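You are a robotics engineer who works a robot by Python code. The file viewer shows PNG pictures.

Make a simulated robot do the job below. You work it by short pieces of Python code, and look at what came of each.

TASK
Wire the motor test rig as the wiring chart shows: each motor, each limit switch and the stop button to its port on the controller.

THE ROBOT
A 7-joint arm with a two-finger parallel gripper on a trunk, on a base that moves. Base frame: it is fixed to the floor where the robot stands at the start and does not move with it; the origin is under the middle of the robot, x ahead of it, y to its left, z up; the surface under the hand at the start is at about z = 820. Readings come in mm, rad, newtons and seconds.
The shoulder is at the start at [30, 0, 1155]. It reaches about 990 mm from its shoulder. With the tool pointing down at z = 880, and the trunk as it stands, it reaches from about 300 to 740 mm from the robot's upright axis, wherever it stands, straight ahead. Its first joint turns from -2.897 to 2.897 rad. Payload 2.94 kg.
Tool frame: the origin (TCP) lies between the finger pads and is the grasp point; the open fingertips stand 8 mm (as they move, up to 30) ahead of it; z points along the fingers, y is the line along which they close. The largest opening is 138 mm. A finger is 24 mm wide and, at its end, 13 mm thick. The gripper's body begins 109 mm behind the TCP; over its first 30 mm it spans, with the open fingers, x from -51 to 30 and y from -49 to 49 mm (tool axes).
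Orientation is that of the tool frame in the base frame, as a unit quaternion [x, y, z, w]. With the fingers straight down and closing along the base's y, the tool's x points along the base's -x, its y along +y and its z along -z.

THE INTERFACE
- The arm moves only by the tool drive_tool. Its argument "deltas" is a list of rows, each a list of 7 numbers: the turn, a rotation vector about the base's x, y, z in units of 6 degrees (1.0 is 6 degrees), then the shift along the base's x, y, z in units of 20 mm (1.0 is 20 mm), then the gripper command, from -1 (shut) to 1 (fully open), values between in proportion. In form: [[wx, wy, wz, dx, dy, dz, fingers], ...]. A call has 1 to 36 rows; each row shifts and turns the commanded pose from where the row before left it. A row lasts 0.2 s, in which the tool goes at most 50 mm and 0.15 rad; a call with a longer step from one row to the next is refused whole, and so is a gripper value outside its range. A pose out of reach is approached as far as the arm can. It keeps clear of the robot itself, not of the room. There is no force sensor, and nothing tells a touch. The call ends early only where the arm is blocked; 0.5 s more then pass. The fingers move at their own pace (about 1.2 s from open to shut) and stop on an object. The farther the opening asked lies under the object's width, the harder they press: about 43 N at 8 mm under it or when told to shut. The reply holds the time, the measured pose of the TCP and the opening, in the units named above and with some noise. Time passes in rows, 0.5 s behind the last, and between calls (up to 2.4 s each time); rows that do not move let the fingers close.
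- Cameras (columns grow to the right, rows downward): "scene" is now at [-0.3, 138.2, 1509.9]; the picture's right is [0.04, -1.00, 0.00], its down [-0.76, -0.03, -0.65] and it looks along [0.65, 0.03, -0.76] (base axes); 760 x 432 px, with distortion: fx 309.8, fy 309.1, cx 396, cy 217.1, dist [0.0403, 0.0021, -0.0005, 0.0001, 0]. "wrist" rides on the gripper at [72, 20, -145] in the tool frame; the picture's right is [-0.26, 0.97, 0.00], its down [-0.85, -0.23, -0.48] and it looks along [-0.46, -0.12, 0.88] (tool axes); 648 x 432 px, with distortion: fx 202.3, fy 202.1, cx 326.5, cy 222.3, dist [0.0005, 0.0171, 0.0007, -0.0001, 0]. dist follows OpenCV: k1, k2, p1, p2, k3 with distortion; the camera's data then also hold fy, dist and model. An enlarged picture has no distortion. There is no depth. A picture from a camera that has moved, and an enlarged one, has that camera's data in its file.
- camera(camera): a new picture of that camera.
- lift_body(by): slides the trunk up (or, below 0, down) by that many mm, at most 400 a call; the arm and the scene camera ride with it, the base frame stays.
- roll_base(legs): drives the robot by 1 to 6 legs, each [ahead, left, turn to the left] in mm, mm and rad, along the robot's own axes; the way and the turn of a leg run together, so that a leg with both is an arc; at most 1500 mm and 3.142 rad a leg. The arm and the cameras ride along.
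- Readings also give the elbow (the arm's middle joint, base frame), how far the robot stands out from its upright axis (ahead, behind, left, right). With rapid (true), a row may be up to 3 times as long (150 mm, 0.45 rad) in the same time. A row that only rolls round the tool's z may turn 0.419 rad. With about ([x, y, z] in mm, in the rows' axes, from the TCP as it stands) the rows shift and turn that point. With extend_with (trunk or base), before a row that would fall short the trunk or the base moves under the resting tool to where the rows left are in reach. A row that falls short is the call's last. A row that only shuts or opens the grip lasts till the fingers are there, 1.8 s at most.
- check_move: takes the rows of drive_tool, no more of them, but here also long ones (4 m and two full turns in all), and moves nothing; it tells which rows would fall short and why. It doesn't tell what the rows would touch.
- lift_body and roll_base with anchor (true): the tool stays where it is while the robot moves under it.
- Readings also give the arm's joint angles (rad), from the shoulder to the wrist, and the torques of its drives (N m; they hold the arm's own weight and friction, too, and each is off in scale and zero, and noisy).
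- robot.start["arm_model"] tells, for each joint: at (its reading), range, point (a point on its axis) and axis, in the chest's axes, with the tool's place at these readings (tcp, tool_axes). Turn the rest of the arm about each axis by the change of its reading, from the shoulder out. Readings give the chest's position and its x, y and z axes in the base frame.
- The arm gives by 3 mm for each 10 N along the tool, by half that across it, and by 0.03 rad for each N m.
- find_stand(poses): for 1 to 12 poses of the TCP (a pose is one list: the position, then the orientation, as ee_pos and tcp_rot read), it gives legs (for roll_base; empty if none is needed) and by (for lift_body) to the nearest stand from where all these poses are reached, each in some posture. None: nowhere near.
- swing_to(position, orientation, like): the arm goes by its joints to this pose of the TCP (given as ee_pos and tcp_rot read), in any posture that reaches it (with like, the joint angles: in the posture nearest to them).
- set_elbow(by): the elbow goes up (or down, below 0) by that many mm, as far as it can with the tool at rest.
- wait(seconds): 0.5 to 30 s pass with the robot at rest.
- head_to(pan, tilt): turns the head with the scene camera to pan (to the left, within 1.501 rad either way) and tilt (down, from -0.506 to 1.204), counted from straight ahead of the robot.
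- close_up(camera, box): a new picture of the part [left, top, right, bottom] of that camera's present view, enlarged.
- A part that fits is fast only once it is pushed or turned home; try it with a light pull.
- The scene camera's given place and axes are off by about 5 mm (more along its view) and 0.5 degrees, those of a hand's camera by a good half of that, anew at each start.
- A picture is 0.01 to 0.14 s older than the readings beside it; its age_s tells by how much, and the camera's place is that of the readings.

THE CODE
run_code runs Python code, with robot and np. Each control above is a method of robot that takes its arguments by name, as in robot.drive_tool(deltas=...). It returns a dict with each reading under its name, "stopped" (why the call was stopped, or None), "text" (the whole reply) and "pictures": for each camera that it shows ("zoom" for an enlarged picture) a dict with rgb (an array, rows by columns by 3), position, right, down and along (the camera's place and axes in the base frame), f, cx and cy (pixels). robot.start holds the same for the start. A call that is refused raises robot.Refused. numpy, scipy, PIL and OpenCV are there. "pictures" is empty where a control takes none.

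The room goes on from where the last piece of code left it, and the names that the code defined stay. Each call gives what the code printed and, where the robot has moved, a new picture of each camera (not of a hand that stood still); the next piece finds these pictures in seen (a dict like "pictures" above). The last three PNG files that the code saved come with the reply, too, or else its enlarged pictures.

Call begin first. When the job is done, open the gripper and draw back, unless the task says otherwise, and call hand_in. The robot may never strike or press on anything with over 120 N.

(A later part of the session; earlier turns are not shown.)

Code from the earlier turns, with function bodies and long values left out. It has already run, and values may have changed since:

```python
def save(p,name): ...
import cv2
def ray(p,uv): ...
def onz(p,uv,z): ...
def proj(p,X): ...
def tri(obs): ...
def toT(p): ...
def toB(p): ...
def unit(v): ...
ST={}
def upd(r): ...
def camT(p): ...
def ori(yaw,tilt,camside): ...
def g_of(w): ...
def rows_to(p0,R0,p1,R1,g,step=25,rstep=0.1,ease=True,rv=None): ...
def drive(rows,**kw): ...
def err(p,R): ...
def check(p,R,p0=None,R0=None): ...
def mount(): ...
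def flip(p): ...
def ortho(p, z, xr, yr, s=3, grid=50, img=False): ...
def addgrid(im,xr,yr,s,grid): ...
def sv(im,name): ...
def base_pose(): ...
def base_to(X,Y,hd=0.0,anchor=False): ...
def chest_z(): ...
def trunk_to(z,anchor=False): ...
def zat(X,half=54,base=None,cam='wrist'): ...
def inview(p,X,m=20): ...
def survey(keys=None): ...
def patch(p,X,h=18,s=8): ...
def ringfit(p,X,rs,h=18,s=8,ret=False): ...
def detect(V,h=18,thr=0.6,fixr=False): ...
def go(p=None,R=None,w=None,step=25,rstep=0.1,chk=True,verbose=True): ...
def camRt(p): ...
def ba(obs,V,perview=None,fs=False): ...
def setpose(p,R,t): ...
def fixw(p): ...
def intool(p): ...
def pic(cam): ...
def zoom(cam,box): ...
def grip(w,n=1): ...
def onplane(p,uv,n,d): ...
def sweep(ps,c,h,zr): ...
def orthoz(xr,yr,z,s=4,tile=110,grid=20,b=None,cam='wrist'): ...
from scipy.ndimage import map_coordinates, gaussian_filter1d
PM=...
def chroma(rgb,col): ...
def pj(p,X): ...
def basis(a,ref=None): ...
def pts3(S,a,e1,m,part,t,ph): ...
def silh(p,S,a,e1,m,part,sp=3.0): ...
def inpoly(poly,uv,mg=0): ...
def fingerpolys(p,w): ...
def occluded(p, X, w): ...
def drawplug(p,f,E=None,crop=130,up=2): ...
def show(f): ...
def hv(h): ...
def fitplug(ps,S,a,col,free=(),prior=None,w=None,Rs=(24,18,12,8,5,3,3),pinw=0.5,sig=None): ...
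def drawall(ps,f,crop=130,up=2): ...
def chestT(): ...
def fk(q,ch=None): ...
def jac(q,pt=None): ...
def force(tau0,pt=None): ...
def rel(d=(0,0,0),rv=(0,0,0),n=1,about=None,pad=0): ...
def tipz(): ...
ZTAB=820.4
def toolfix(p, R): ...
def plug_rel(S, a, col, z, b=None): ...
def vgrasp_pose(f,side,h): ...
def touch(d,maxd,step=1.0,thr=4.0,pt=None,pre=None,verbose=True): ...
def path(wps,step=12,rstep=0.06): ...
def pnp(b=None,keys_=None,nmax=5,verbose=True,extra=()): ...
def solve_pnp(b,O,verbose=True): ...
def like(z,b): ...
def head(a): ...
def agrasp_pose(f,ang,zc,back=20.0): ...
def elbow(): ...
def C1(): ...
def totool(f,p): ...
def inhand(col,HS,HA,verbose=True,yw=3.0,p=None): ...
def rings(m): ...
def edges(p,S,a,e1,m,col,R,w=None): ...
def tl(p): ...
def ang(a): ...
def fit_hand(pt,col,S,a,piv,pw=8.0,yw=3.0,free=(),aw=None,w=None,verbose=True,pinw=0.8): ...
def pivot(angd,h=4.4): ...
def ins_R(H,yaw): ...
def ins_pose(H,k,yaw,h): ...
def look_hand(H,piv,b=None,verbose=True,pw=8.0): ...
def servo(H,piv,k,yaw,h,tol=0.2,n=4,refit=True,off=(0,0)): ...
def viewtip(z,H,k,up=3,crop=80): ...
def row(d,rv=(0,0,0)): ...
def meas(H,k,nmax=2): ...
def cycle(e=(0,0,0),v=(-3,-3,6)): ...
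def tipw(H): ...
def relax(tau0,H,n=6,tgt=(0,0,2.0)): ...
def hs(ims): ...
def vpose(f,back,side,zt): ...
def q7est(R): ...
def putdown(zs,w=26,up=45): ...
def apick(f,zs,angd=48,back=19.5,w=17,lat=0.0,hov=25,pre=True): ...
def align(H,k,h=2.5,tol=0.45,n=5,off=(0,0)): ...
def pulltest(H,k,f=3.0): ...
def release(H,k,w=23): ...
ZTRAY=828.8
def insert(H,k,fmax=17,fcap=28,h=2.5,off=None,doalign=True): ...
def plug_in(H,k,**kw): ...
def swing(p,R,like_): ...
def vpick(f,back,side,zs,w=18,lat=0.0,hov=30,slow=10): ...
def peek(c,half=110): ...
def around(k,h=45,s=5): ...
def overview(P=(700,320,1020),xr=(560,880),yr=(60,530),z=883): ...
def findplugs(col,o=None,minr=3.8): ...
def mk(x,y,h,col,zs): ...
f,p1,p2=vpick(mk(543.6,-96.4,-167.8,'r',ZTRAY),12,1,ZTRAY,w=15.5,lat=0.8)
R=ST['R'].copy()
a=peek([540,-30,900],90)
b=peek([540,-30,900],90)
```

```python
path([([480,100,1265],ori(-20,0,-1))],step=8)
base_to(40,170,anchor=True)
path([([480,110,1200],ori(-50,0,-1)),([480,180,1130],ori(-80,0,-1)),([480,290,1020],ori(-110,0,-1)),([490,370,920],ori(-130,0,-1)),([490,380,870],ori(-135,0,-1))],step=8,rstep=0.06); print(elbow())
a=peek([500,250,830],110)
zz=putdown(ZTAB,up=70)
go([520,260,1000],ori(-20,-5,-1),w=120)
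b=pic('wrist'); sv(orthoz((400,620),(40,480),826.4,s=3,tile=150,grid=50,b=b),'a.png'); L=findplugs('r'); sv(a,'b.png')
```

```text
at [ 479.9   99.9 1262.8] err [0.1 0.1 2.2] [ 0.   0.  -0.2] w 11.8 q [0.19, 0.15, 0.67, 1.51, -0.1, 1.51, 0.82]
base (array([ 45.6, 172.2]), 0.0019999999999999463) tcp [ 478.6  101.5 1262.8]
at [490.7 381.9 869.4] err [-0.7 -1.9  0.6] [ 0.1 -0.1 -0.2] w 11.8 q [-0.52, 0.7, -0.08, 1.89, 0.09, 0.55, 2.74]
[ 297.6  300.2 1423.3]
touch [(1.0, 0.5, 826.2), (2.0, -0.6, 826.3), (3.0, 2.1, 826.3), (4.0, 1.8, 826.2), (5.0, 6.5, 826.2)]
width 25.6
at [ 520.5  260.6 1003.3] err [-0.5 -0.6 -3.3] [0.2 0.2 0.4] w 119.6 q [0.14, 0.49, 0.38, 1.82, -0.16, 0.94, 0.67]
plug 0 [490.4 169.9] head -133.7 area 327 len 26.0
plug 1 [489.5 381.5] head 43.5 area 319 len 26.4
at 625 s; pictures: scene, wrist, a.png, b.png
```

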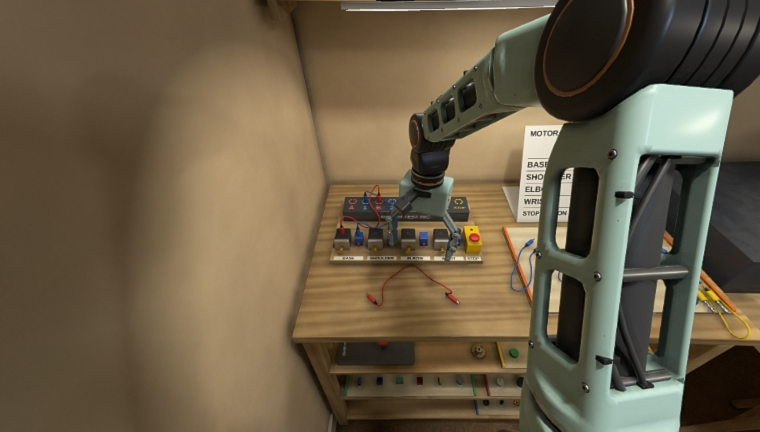

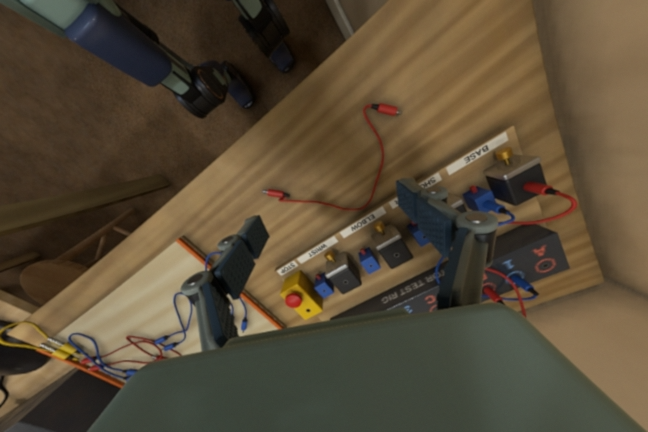

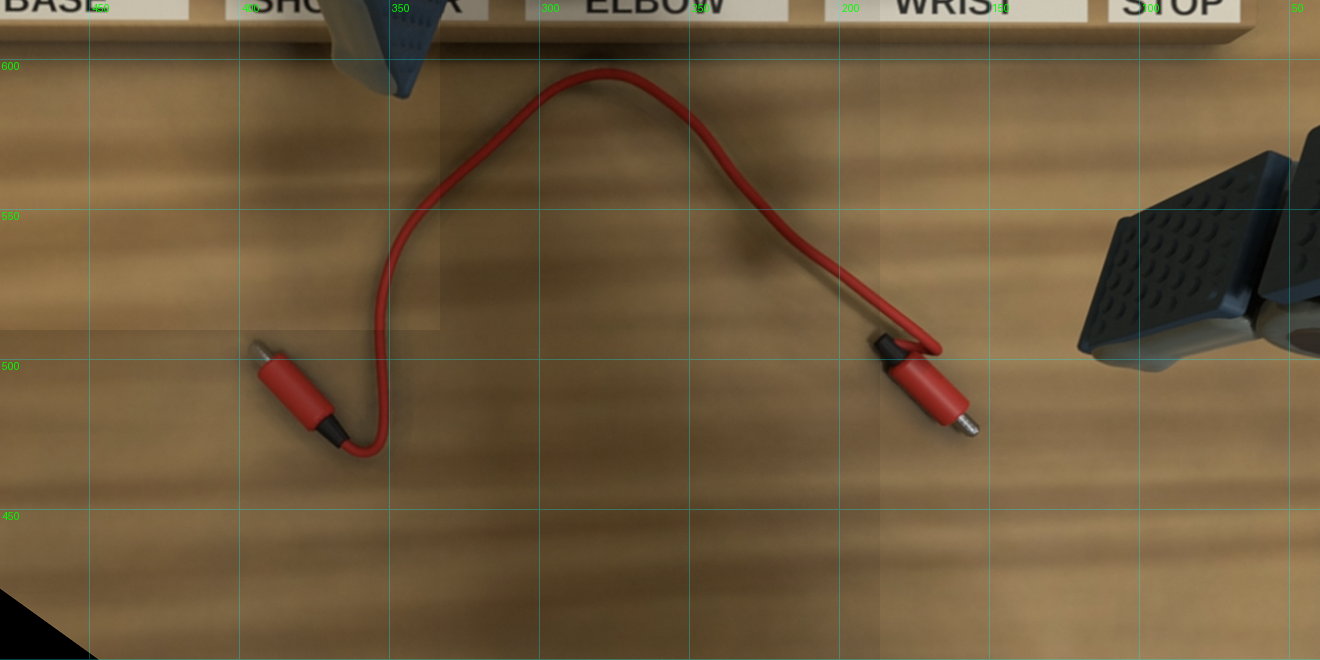

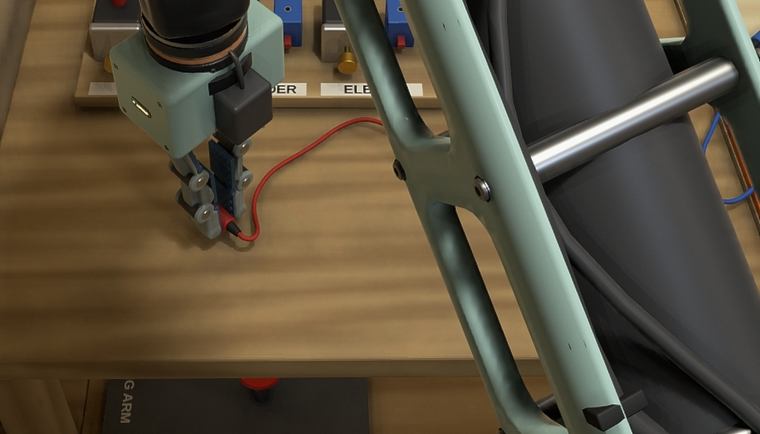

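```python
base_to(-80,170,anchor=True)
trunk_to(1100,anchor=True)
go([490,340,960],ori(-136,-15,-1),w=24)
H,PIV,ims=apick(L[1],ZTAB,w=17)
sv(hs(ims),'a.png')
path([([520,370,960],ori(-120,-20,-1)),([550,370,1000],ori(-60,5,-1)),([600,370,1000],ori(0,35,-1))],step=10,rstep=0.07); print(elbow())
trunk_to(980,anchor=True)
P,R=ins_pose(H,'mS',5,45); go(P,R,step=10,rstep=0.06); print(elbow())
H,z,b=servo(H,PIV,'mS',5,20,tol=1.5,n=1,off=(-6,0))
sv(hs([flip(b),flip(z),drawall([tl(z)],H,crop=108)[::-1,::-1]]),'b.png'); sv(peek([620,320,880],100),'c.png')
```

```text
base (array([-83. , 168.8]), -0.0010000000000000009) tcp [ 523.8  261.2 1001.8]
chest 1100.5 tcp [ 520.6  261.7 1004.1]
at [491.1 340.8 957. ] err [-1.1 -0.8  3. ] [ 0.  -0.3 -0.1] w 24.0 q [-0.26, 0.51, -0.03, 1.69, 0.22, 0.74, 2.46]
at [476.9 368.4 914.6] err [-0.5  0.6 -2.6] [0.1 0.2 0.4] w 21.3 q [0.74, 0.88, 1.08, 2.19, 0.58, -0.27, 1.66]
elbow [ 180.7    2.1 1315. ]
S [500.43, 390.59, 826.35] a [0.729, 0.684, -0.0] head 43.2 n 89 med 0.23 {'rb': 5.95, 'Lb': 26.07, 'rp': 2.66, 'Lp': 9.31, 'ct': 1.78, 'rt': 1.67, 'rr': 3.7}
corr [-1.  -0.8  2.5] [-0.3  0.2 -0.5]
S [499.64, 389.82, 826.35] a [0.73, 0.684, -0.0] head 43.1 n 96 med 0.22 {'rb': 5.95, 'Lb': 26.07, 'rp': 2.66, 'Lp': 9.31, 'ct': 1.78, 'rt': 1.67, 'rr': 3.7}
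corr [ 1.2 -0.8  0.2] [-0.4  0.1 -0.5]
touch [(1.0, -1.5, 827.0), (2.0, -0.6, 826.2), (3.0, -0.6, 824.5), (4.0, -0.4, 824.9), (5.0, -1.7, 821.7), (6.0, 0.5, 821.6), (7.0, 3.5, 821.7)]
width 11.9
contact height 0.66 table-based S [4.71, 0.88, 37.23] ang 41.7
hand S [4.72, 0.53, 38.27] ang 42.47 ay 0.76 tip [11.01, 0.66, 45.14] pivoff 0.01 back 19.9 n 65 med 0.33 {}
hand S [4.73, 0.45, 38.24] ang 42.56 ay 0.52 tip [11.03, 0.54, 45.1] pivoff 0.02 back 19.9 n 90 med 0.25 {}
at [ 602.4  369.8 1002.1] err [-2.4  0.2 -2.1] [0.1 0.1 0. ] w 11.9 q [-0.31, 0.57, 0.09, 1.57, -0.59, 0.49, 0.83]
[ 158.3  243.7 1380.5]
chest 980.4 tcp [ 602.4  370.2 1002.3]
at [652.  374.7 964.5] err [-0.5  1.8  2.3] [ 0.   0.2 -0.2] w 11.9 q [-0.22, 0.56, 0.18, 1.42, -0.57, 0.51, 0.66]
[ 160.   227.6 1265. ]
servo e [-5.61, 0.22, -23.92] rv [0.0, -1.2, -0.2] ang 43.8 tip [11.46, 0.66, 44.6] pnp 6 med 0.26
servo e [0.63, 0.25, -0.37] rv [0.2, -0.8, 0.3] ang 44.8 tip [11.86, 0.63, 44.31] pnp 6 med 0.67
at 665 s; pictures: scene, wrist, a.png, b.png, c.png
```

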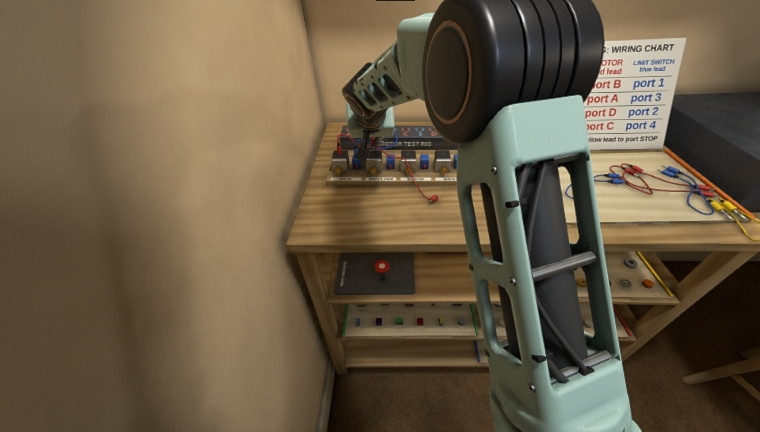

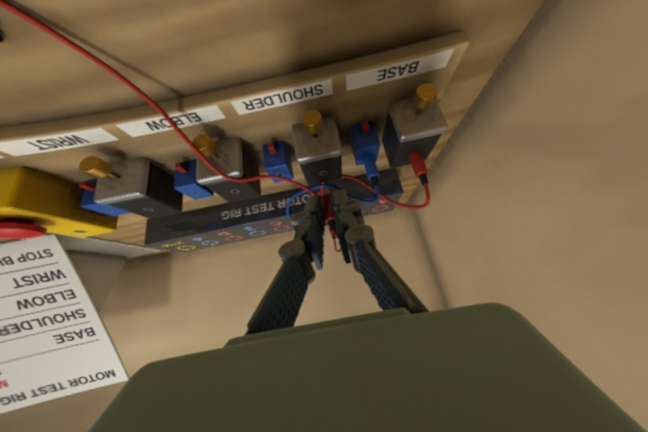

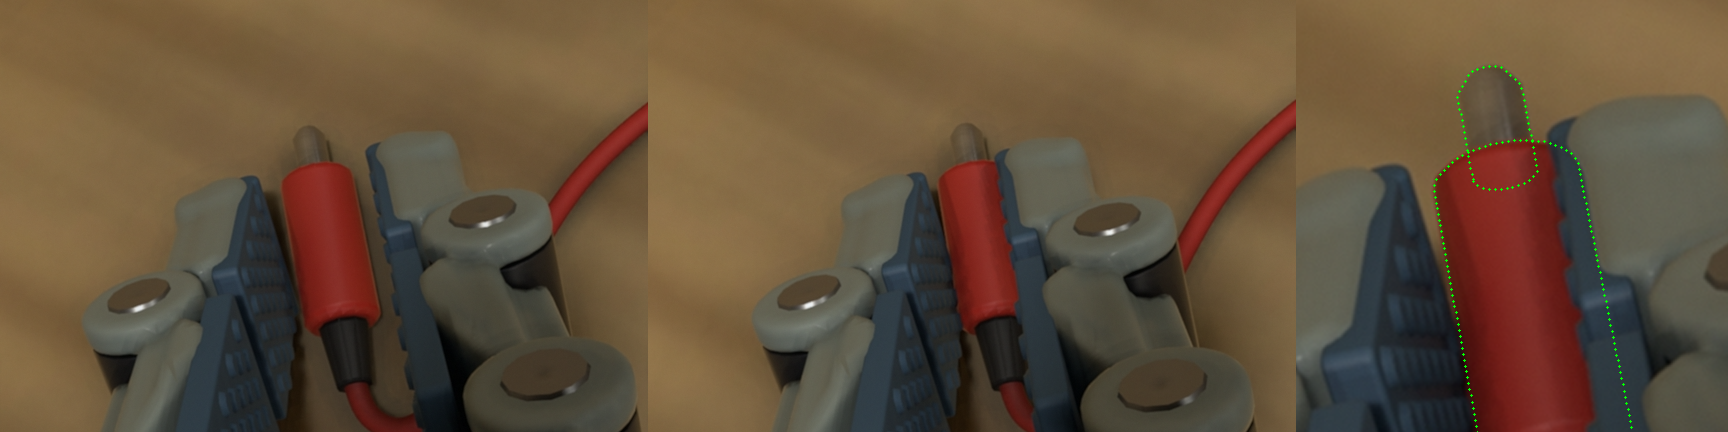

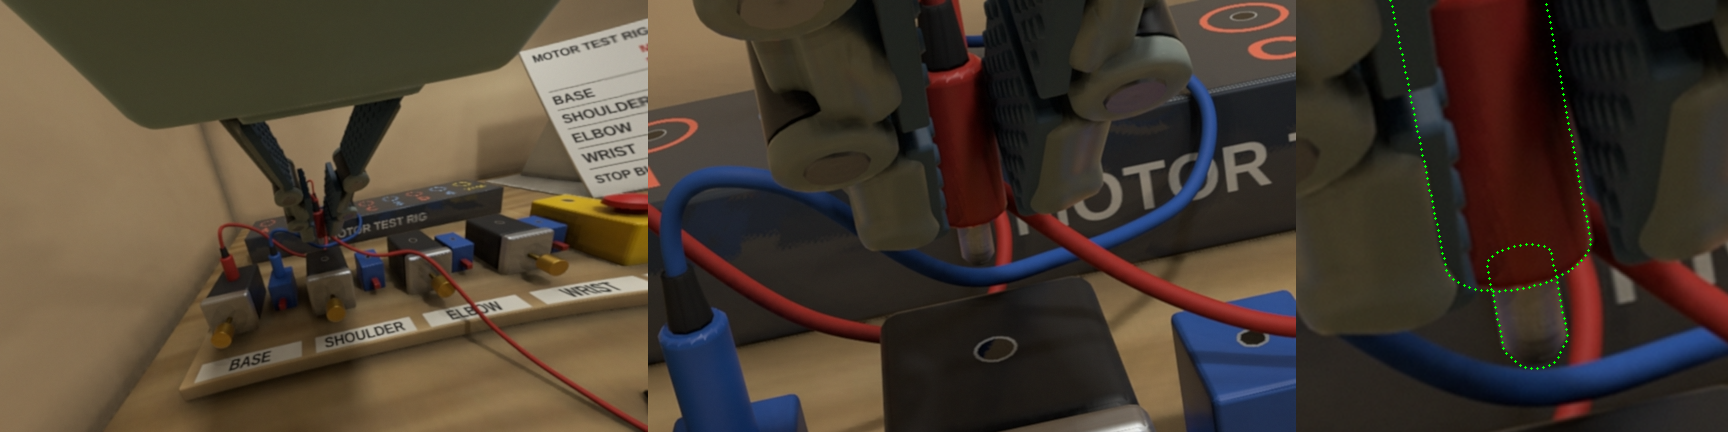

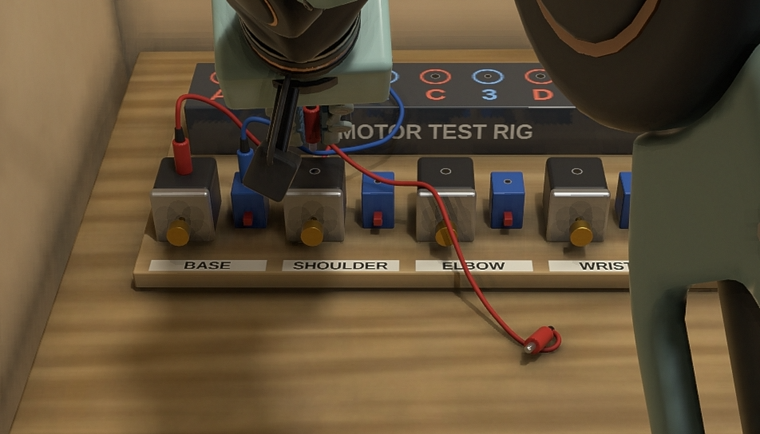

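```python
def setH(H,tip,angd,ay=0.0):
    H=dict(H); H['a']=unit([np.sin(np.radians(angd)),np.radians(ay),np.cos(np.radians(angd))]); H['tip']=np.array(tip,float); H['S']=H['tip']-H['a']*H['m']['Lp']; return H
Hs=setH(H,[11.46,0.62,44.6],43.8,0.3)
e,z,b=meas(Hs,'mS'); rel(np.array([-6,0,6])-e,n=4); rel([6,0,0],n=3)
H,z,b=look_hand(Hs,PIV)
e,z,b=meas(Hs,'mS'); print(e)
sv(hs([flip(z),drawall([tl(z)],H,crop=108)[::-1,::-1]]),'b.png'); sv(peek([660,360,890],63),'c.png')
```

```text
hand S [5.03, 0.56, 37.89] ang 43.84 ay 0.68 tip [11.48, 0.67, 44.61] pivoff 0.01 back 19.9 n 87 med 0.28 {}
[ 0.4 -0.   5.4]
at 667 s; pictures: scene, wrist, b.png, c.png
```

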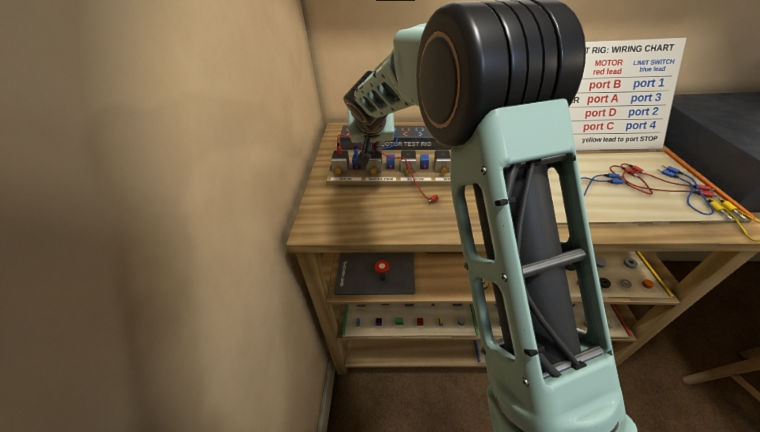

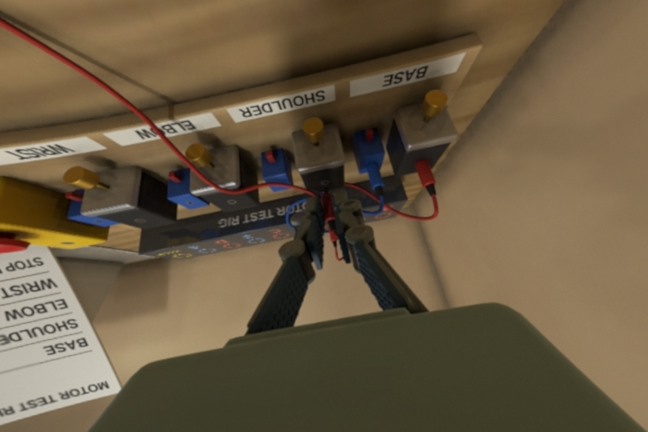

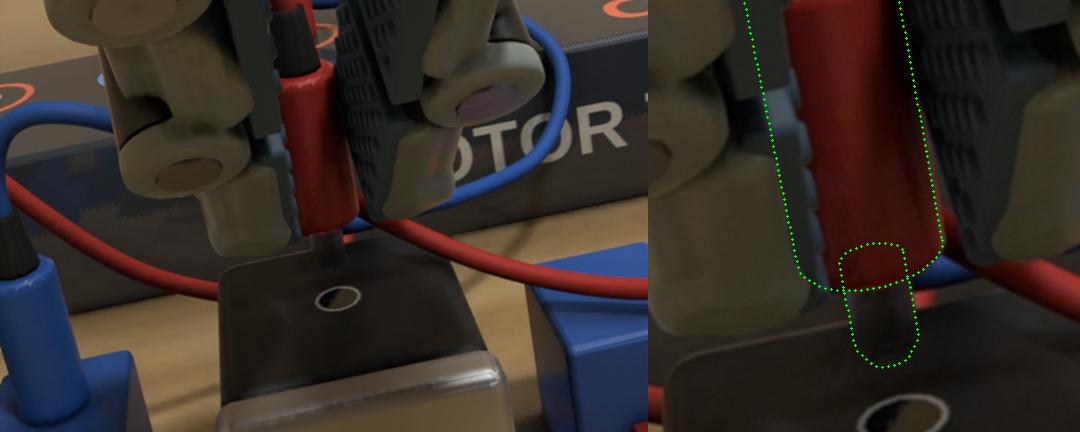

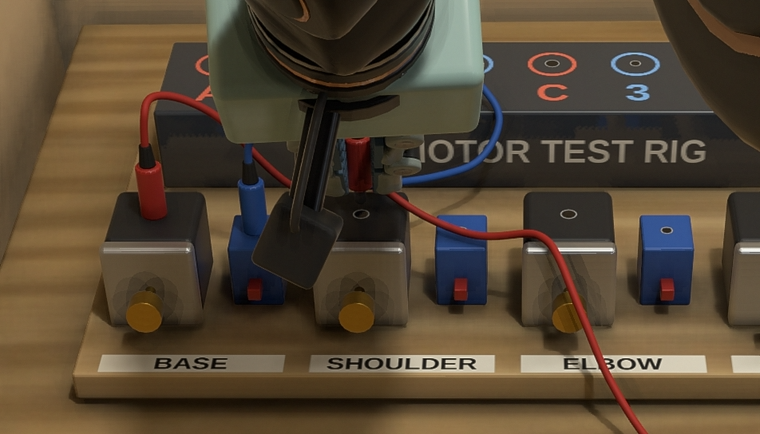

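```python
ok=plug_in(H,'mS',fcap=24)
if ok:
    ims=release(H,'mS',w=20); sv(hs(ims),'b.png')
    go([560,280,1040],ori(0,15,-1),step=15)
    trunk_to(1100,anchor=True)
    go([540,200,960],ori(0,-10,-1),w=120)
    b=pnp(); sv(orthoz((430,700),(80,400),826.4,s=3,tile=140,grid=50,b=b),'c.png'); L=findplugs('r')
```

```text
align [0.33, 0.8, 2.23] 3
align [0.77, -0.08, 2.78] 3
(-0.2 -0.1 1.6|1 0 -0) (-0.2 0.1 -0.2|-0 -0 1) (-0.1 0.2 -0.9|1 1 0) (0.0 0.1 -1.6|-2 1 2) (0.2 0.1 -2.2|-1 0 4) (-0.1 0.1 -2.9|-0 2 4) (0.0 0.1 -3.8|-0 1 6) (0.0 0.2 -4.4|-4 -0 8) (0.0 0.1 -4.5|-1 0 8) (0.3 0.1 -5.0|-2 -1 11) (0.0 0.2 -5.5|-2 -0 12) (0.2 0.2 -8.9|-2 -0 10) (0.4 0.2 -9.6|0 1 10) (0.4 0.2 -9.6|-3 0 12) (0.3 0.2 -9.6|-3 -0 15) (0.4 0.2 -9.7|-2 -1 17)
seated
pull [np.float64(12.0), np.float64(9.4), np.float64(6.0), np.float64(3.9), np.float64(2.2), np.float64(1.2), np.float64(-0.2), np.float64(-3.0)] depth -9.67 -> -9.64
holds True
relaxed [0.4 0.4 1.5]
width 19.7
at [ 560.6  281.3 1039.6] err [-0.6 -1.3  0.4] [-0.  -0.2 -0.1] w 19.7 q [-0.01, 0.52, 0.31, 1.09, -0.23, 1.3, 0.3]
chest 1099.2 tcp [ 562.   279.3 1038.2]
at [539.2 199.8 959.1] err [0.8 0.2 0.9] [ 0.2  0.2 -0.2] w 119.6 q [0.09, 0.88, 0.27, 1.02, -0.2, 1.43, 0.15]
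pnp ['mW', 'mE', 'sE', 'sW'] dt [0.32, -0.29, 1.46] dr [-0.01, -0.04, 0.01] res 0.14 tp-ee [-0.4, 0.6, -0.4]
plug 0 [544. 220.] head 137.5 area 322 len 24.3
at 693 s; pictures: scene, wrist, a.png, b.png, c.png
```

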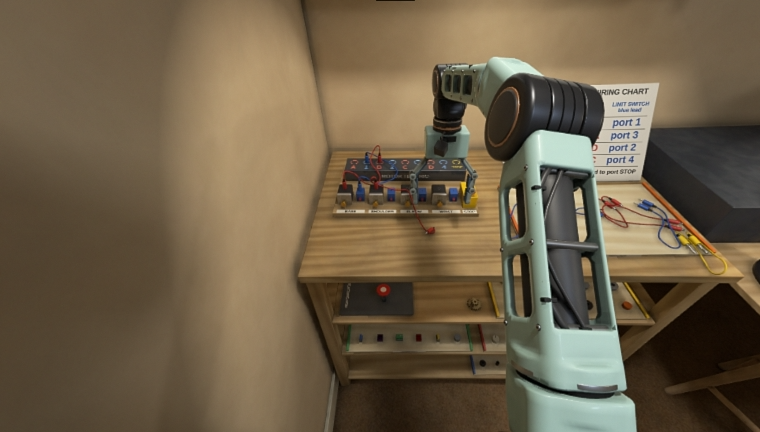

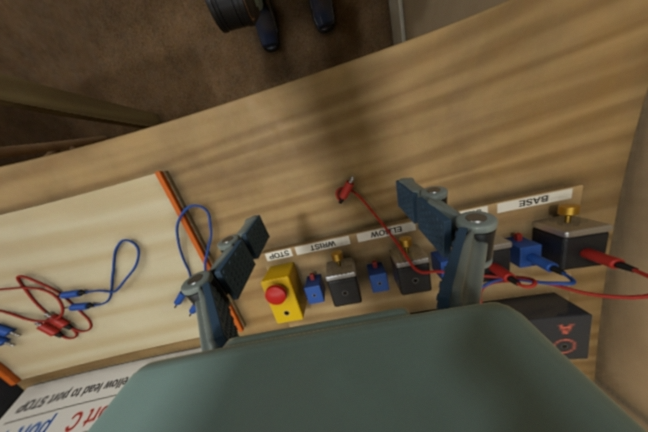

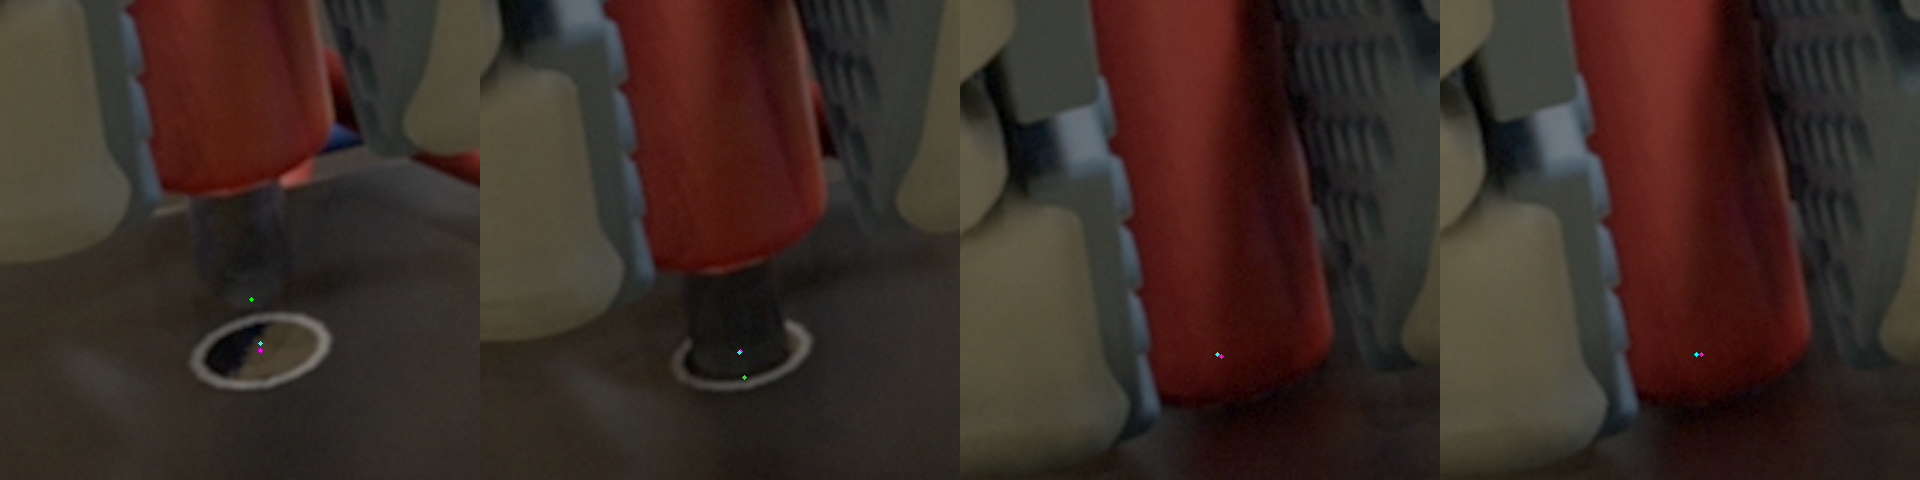

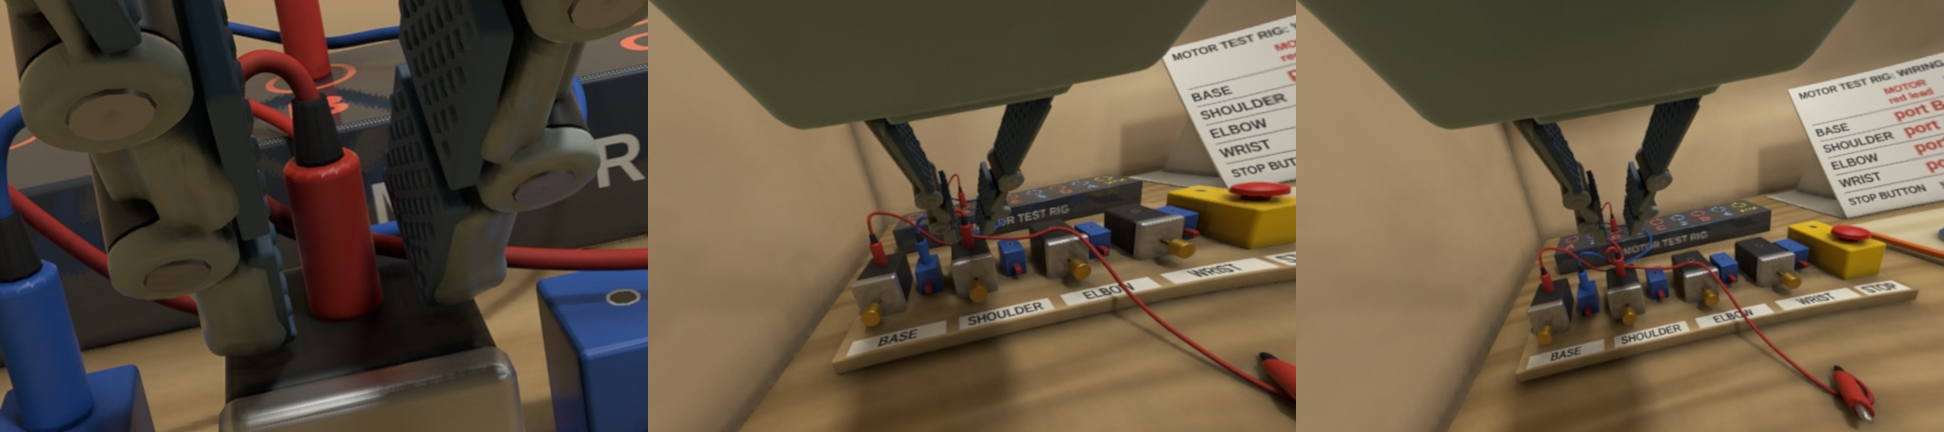

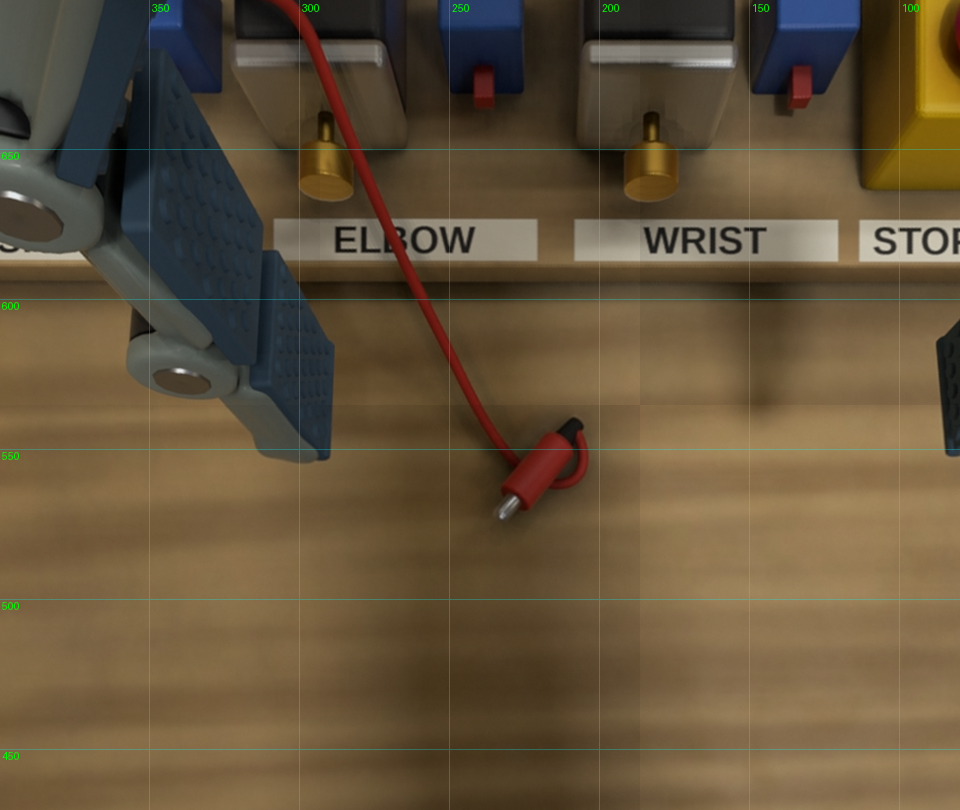

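```python
def vturn(f,newhead,side,sgn,back=4,lift=12,w=19,zs=None,shift=(0,0)):
    zs=zs or ZTAB
    f,p1,p2=vpick(f,back,side,zs,w=w,slow=14)
    rel([0,0,lift],n=3)
    piv=f['S']-f['a']*36; dh=(newhead-head(f['a']))%360
    if sgn<0: dh-=360
    print('turn',dh)
    rel([shift[0],shift[1],0],rv=[0,0,dh],n=int(min(35,max(4,abs(dh)/5.5))),about=np.r_[(piv-ST['p'])[:2],0]); print(np.round(ST['q'],2).tolist(),ST['p'])
    zz=putdown(zs,up=70); c=ST['p']
    im=orthoz((c[0]-70,c[0]+70),(c[1]-70,c[1]+70),zs+6,s=3.1,tile=200,grid=50); L=findplugs(f['col'])
    sv(hs([p2['rgb'],zz['rgb'],im]),'a.png'); return L
base_to(20,170,anchor=True)
go([540,220,950],ori(70,0,-1),w=20)
L=vturn(L[0],-60,-1,-1,shift=(-12,0))
```

```text
base (array([ 22. , 171.4]), -0.0030000000000000027) tcp [541.2 200.4 959.6]
at [539.9 220.  950.4] err [ 0.1 -0.  -0.4] [-0.1 -0.1 -0.2] w 20.3 q [0.32, 0.52, 0.55, 1.76, -0.32, 0.96, -0.87]
at [537.4 228.4 907.9] err [-0.1 -2.3 -1. ] [-0.  -0.3  0.4] w 19.2 q [0.47, 0.67, 0.78, 1.8, -0.58, 0.92, -1.83]
S [531.09, 230.52, 826.34] a [-0.767, 0.641, 0.0] head 140.1 n 145 med 0.76 {'rb': 5.95, 'Lb': 26.07, 'rp': 2.66, 'Lp': 9.31, 'ct': 1.78, 'rt': 1.67, 'rr': 3.7}
corr [-2.5  3.8  2.3] [0.1 0.4 2.4]
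touch [(1.5, 0.4, 831.6), (3.0, 0.4, 829.9), (4.5, 1.1, 828.4), (6.0, -1.0, 826.1), (7.5, 1.5, 825.9), (9.0, 5.4, 825.8)]
contact height 5.4
width 11.8
turn -200.11618474224593
[-0.09, 0.65, -0.1, 1.73, 0.09, 0.76, 0.99] [562.9 176.9 862.9]
touch [(1.0, -1.2, 825.1), (2.0, 0.2, 827.0), (3.0, 1.6, 826.9), (4.0, 5.2, 825.1)]
width 26.5
plug 0 [557.8 183.6] head -60.3 area 314 len 26.2
at 723 s; pictures: scene, wrist, a.png
```

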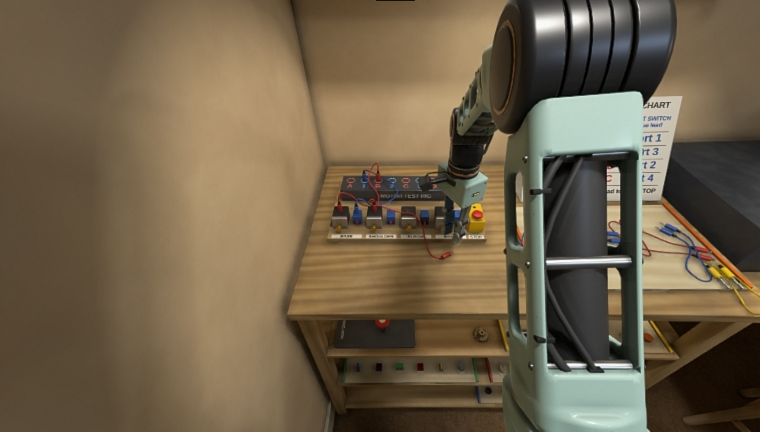

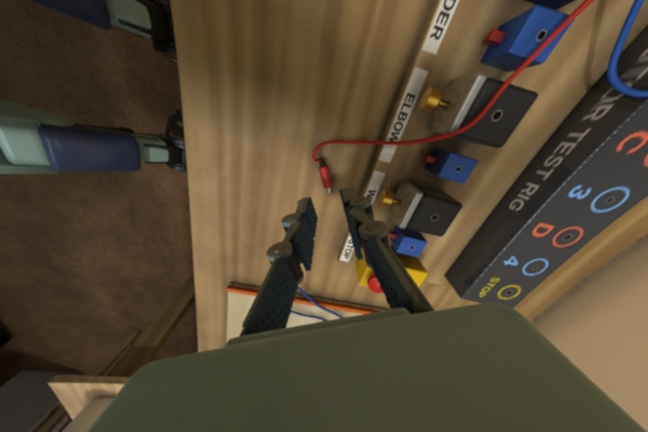

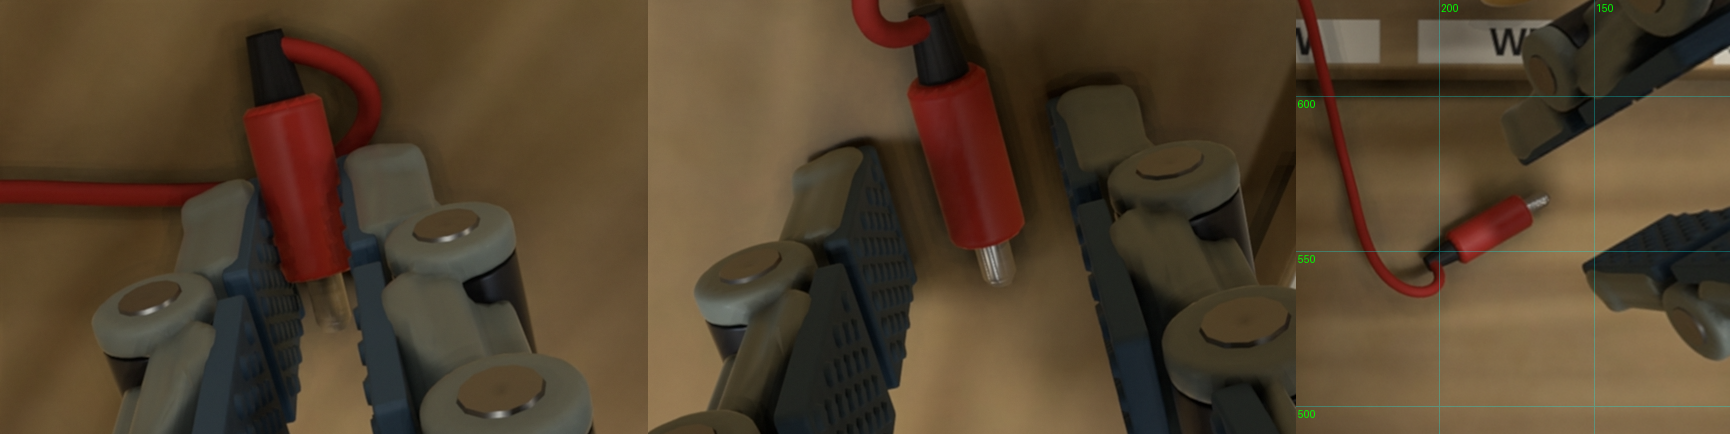

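```python
go([540,200,960],ori(30,0,-1),w=22)
go([530,220,950],ori(120,-20,-1))
H,PIV,ims=apick(L[0],ZTAB,back=19)
sv(hs(ims),'a.png')
path([([550,260,960],ori(110,-30,-1)),([590,320,1040],ori(70,0,-1)),([680,400,1090],ori(25,25,-1))],step=10,rstep=0.06); a=pic('wrist'); print(elbow())
base_to(55,200,anchor=True)
trunk_to(980,anchor=True)
path([([770,450,1080],ori(15,42,-1))],step=10,rstep=0.06); b=pic('wrist'); print(elbow())
sv(hs([flip(a),flip(b)]),'b.png'); sv(peek([740,420,950],120),'c.png')
```

```text
at [539.7 201.7 961.6] err [ 0.3 -1.7 -1.6] [0.1 0.  0.4] w 21.6 q [0.12, 0.45, 0.22, 1.76, -0.12, 0.95, -0.36]
at [531.  218.9 949.1] err [-1.   1.1  0.9] [ 0.1 -0.  -0.1] w 21.3 q [0.04, 0.43, 0.39, 1.92, -0.68, 0.87, -1.32]
at [548.2 198.8 911.4] err [0.8 0.1 0.6] [-0.1  0.2  0.1] w 21.3 q [-0.3, 0.62, 0.2, 1.99, -1.25, 1.03, -0.65]
elbow [ 272.9  247.2 1371.7]
S [564.65, 171.56, 826.35] a [0.501, -0.865, -0.0] head -59.9 n 106 med 0.47 {'rb': 5.95, 'Lb': 26.07, 'rp': 2.66, 'Lp': 9.31, 'ct': 1.78, 'rt': 1.67, 'rr': 3.7}
corr [-1.4 -0.2 -0.3] [ 0.1 -0.3  0.4]
S [563.46, 172.93, 826.35] a [0.505, -0.863, -0.0] head -59.7 n 119 med 0.28 {'rb': 5.95, 'Lb': 26.07, 'rp': 2.66, 'Lp': 9.31, 'ct': 1.78, 'rt': 1.67, 'rr': 3.7}
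corr [-0.7  1.6  1.3] [-0.  -0.4  0.6]
touch [(1.0, 0.5, 824.2), (2.0, 0.6, 824.2), (3.0, 0.8, 823.4), (4.0, -0.3, 823.4), (5.0, 3.6, 822.6)]
width 11.4
contact height 1.62 table-based S [4.99, -0.65, 38.25] ang 42.2
hand S [0.01, -1.03, 50.27] ang 18.12 ay -2.62 tip [2.9, -1.46, 59.11] pivoff 0.01 back 28.1 n 46 med 0.3 {}
hand S [5.6, 0.42, 38.7] ang 43.46 ay 0.34 tip [12.0, 0.48, 45.46] pivoff 0.02 back 20.9 n 95 med 0.26 {}
at [ 681.6  401.  1089. ] err [-1.6 -1.   1. ] [ 0.1  0.  -0.1] w 11.4 q [-0.15, 0.54, 0.27, 1.31, -0.14, 0.88, -0.02]
[ 260.4  212.1 1389.2]
base (array([ 56.7, 202.6]), -0.0030000000000000027) tcp [ 680.8  402.6 1089.1]
chest 979.8 tcp [ 679.8  401.6 1090.3]
at [ 770.4  450.4 1079.6] err [-0.4 -0.4  0.4] [-0.3  0.4 -0.1] w 11.4 q [-0.25, 0.49, 0.19, 1.19, -0.25, 0.74, 0.24]
[ 272.   259.7 1279.7]
at 759 s; pictures: scene, wrist, a.png, b.png, c.png
```

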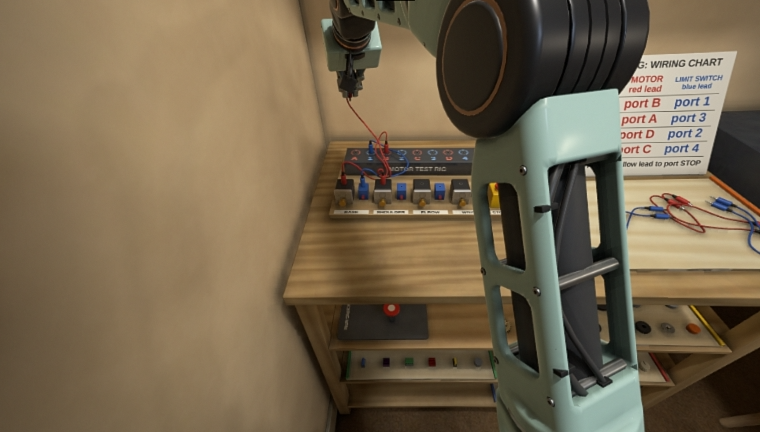

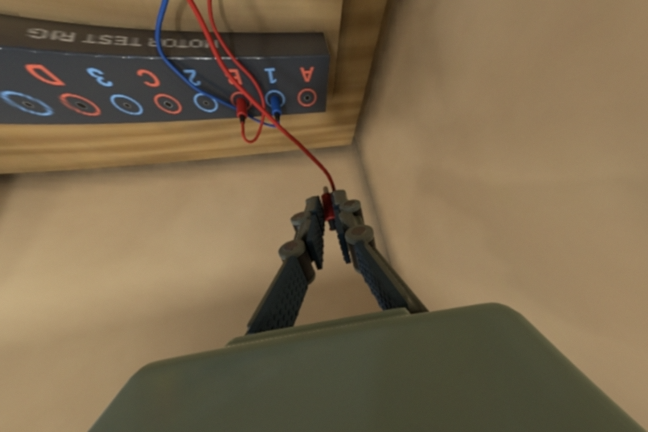

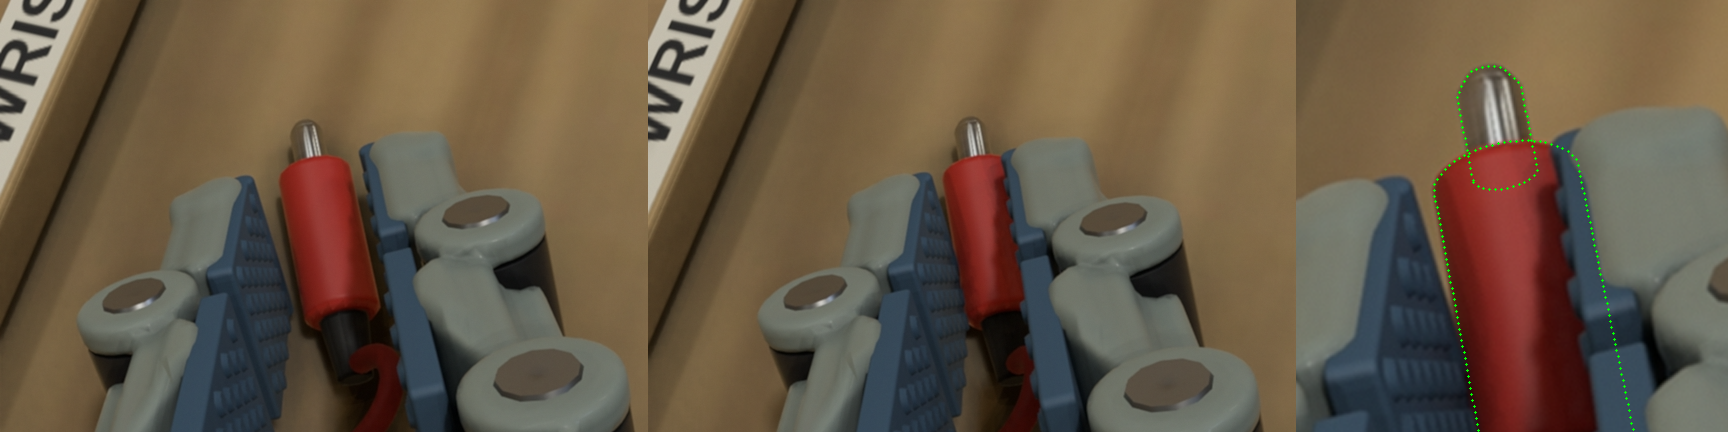

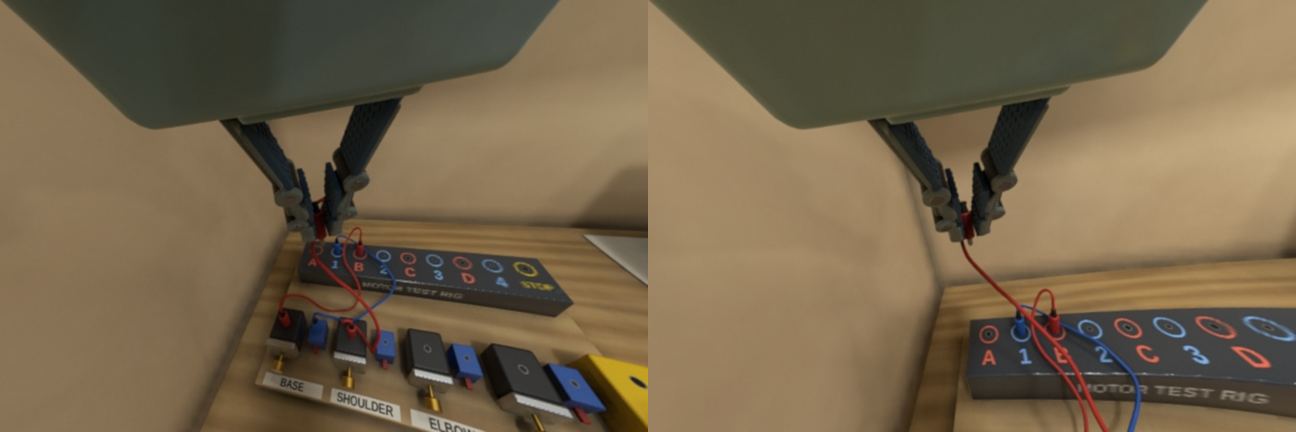

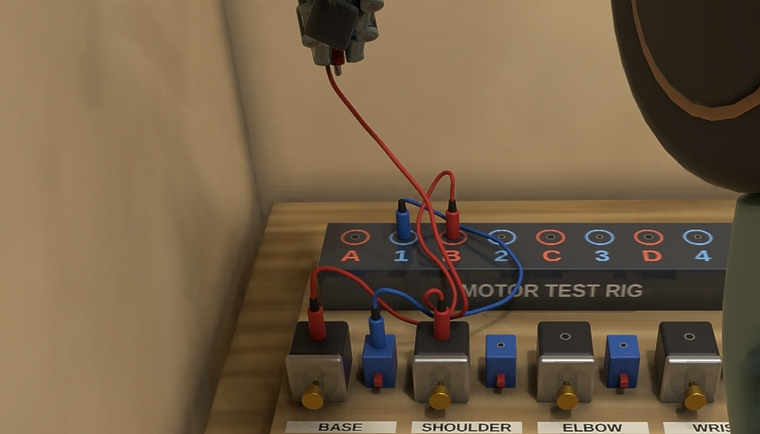

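```python
P,R=ins_pose(H,'A',5,70)
path([(P,R)],step=8); a=pic('wrist'); a2=peek([770,430,920],80); print(elbow())
path([(P+[0,0,-40],R)],step=8); b=pic('wrist'); b2=peek([770,430,920],80)
H,z,b=look_hand(H,PIV)
sv(hs([flip(a),flip(b),flip(z)]),'a.png'); sv(hs([a2,b2]),'b.png')
```

```text
at [793.1 458.5 994.3] err [ 0.4 -0.5  0.1] [-0.1 -0.1  0.2] w 11.4 q [-0.44, 0.6, -0.02, 1.26, -0.41, 0.6, 0.6]
[ 292.1  298.  1257.7]
at [793.5 456.  954.4] err [-0.  2.  0.] [ 0.1 -0.1 -0.3] w 11.4 q [-0.45, 0.62, -0.04, 1.33, -0.44, 0.5, 0.64]
hand S [5.75, 0.32, 38.37] ang 44.43 ay -0.26 tip [12.27, 0.28, 45.01] pivoff 0.02 back 20.7 n 90 med 0.27 {}
at 764 s; pictures: scene, wrist, a.png, b.png
```

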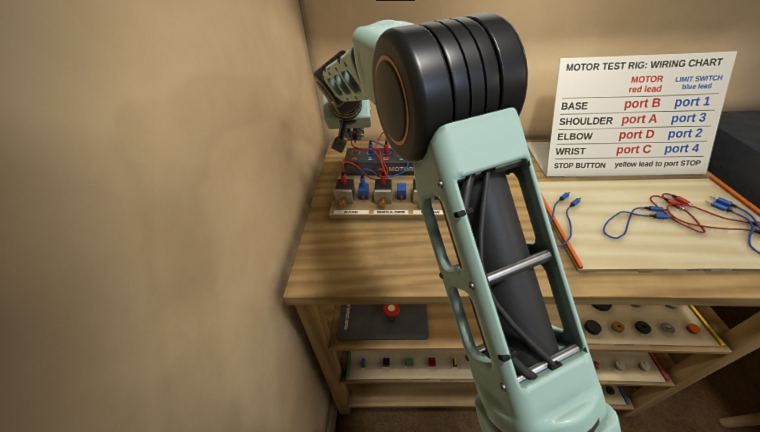

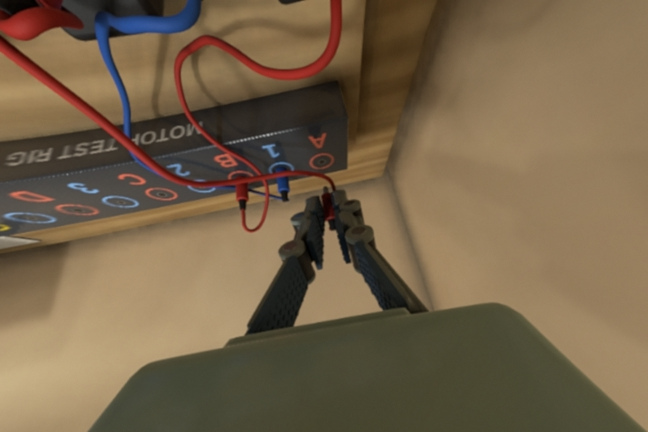

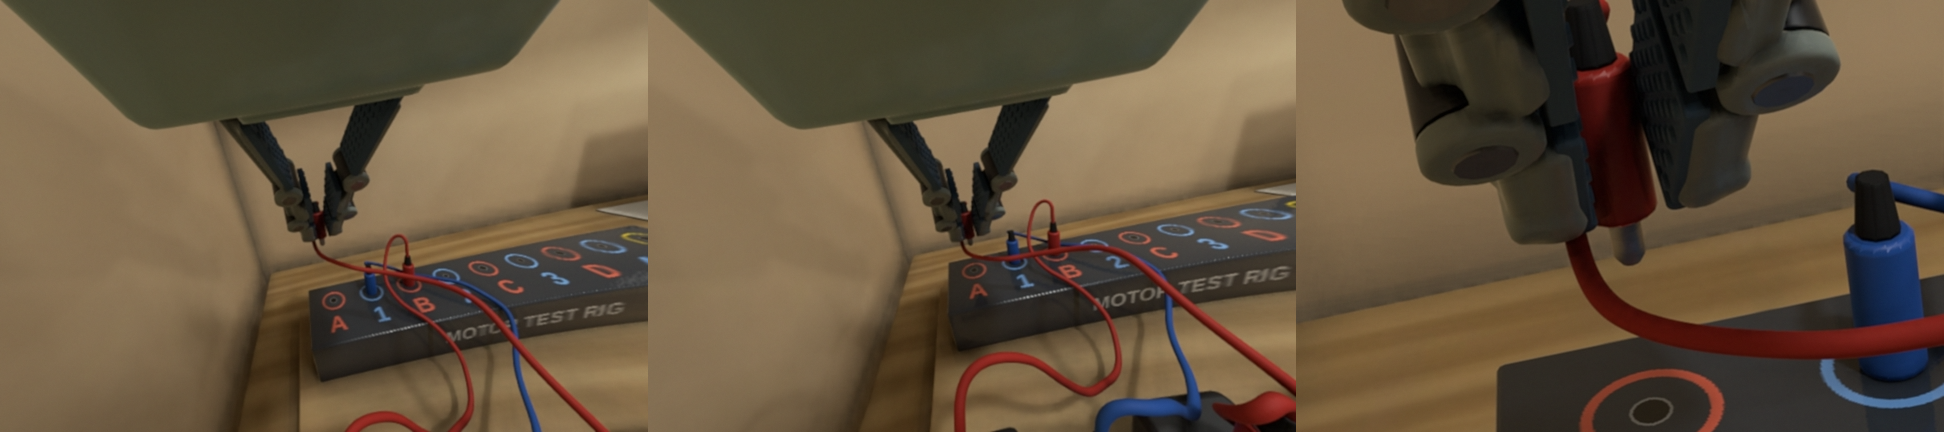

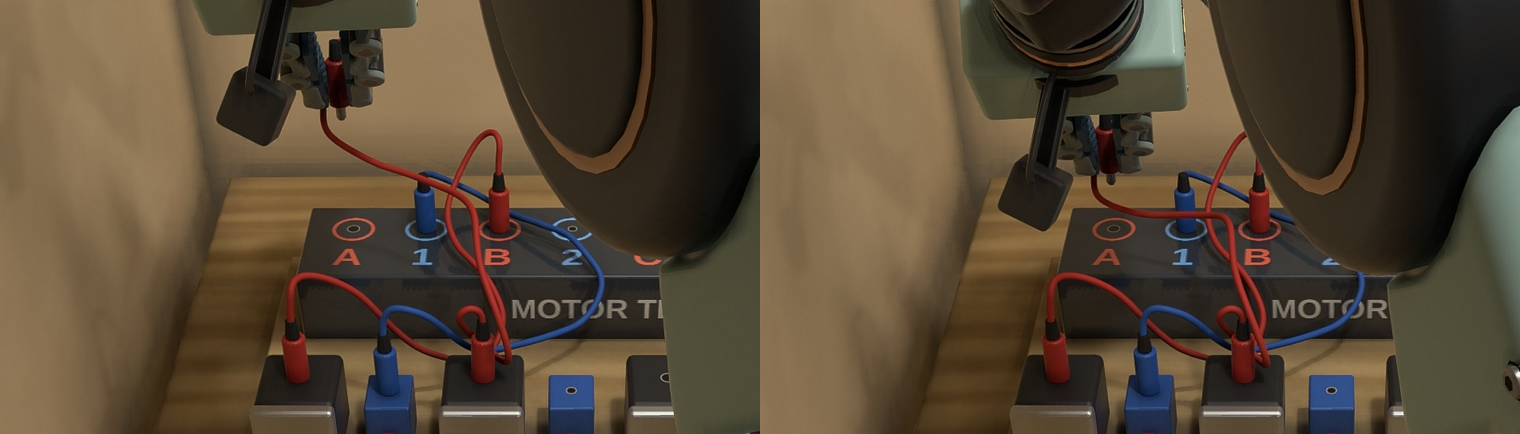

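```python
e,z,b=meas(H,'A'); rel(np.array([8,0,14])-e,n=5); e,z1,b=meas(H,'A'); print(e)
rel(np.array([8,0,5])-e,n=4); e,z2,b=meas(H,'A'); print(e)
rel(np.array([0,0,5])-e,n=4); e,z3,b=meas(H,'A'); print(e)
sv(hs([flip(z1),flip(z2),flip(z3)]),'a.png'); sv(peek([790,440,900],63),'b.png')
```

```text
[ 8.6  0.3 14.1]
[ 9.2 -0.3  5.8]
[-2.2  1.2  4.8]
at 768 s; pictures: scene, wrist, a.png, b.png
```

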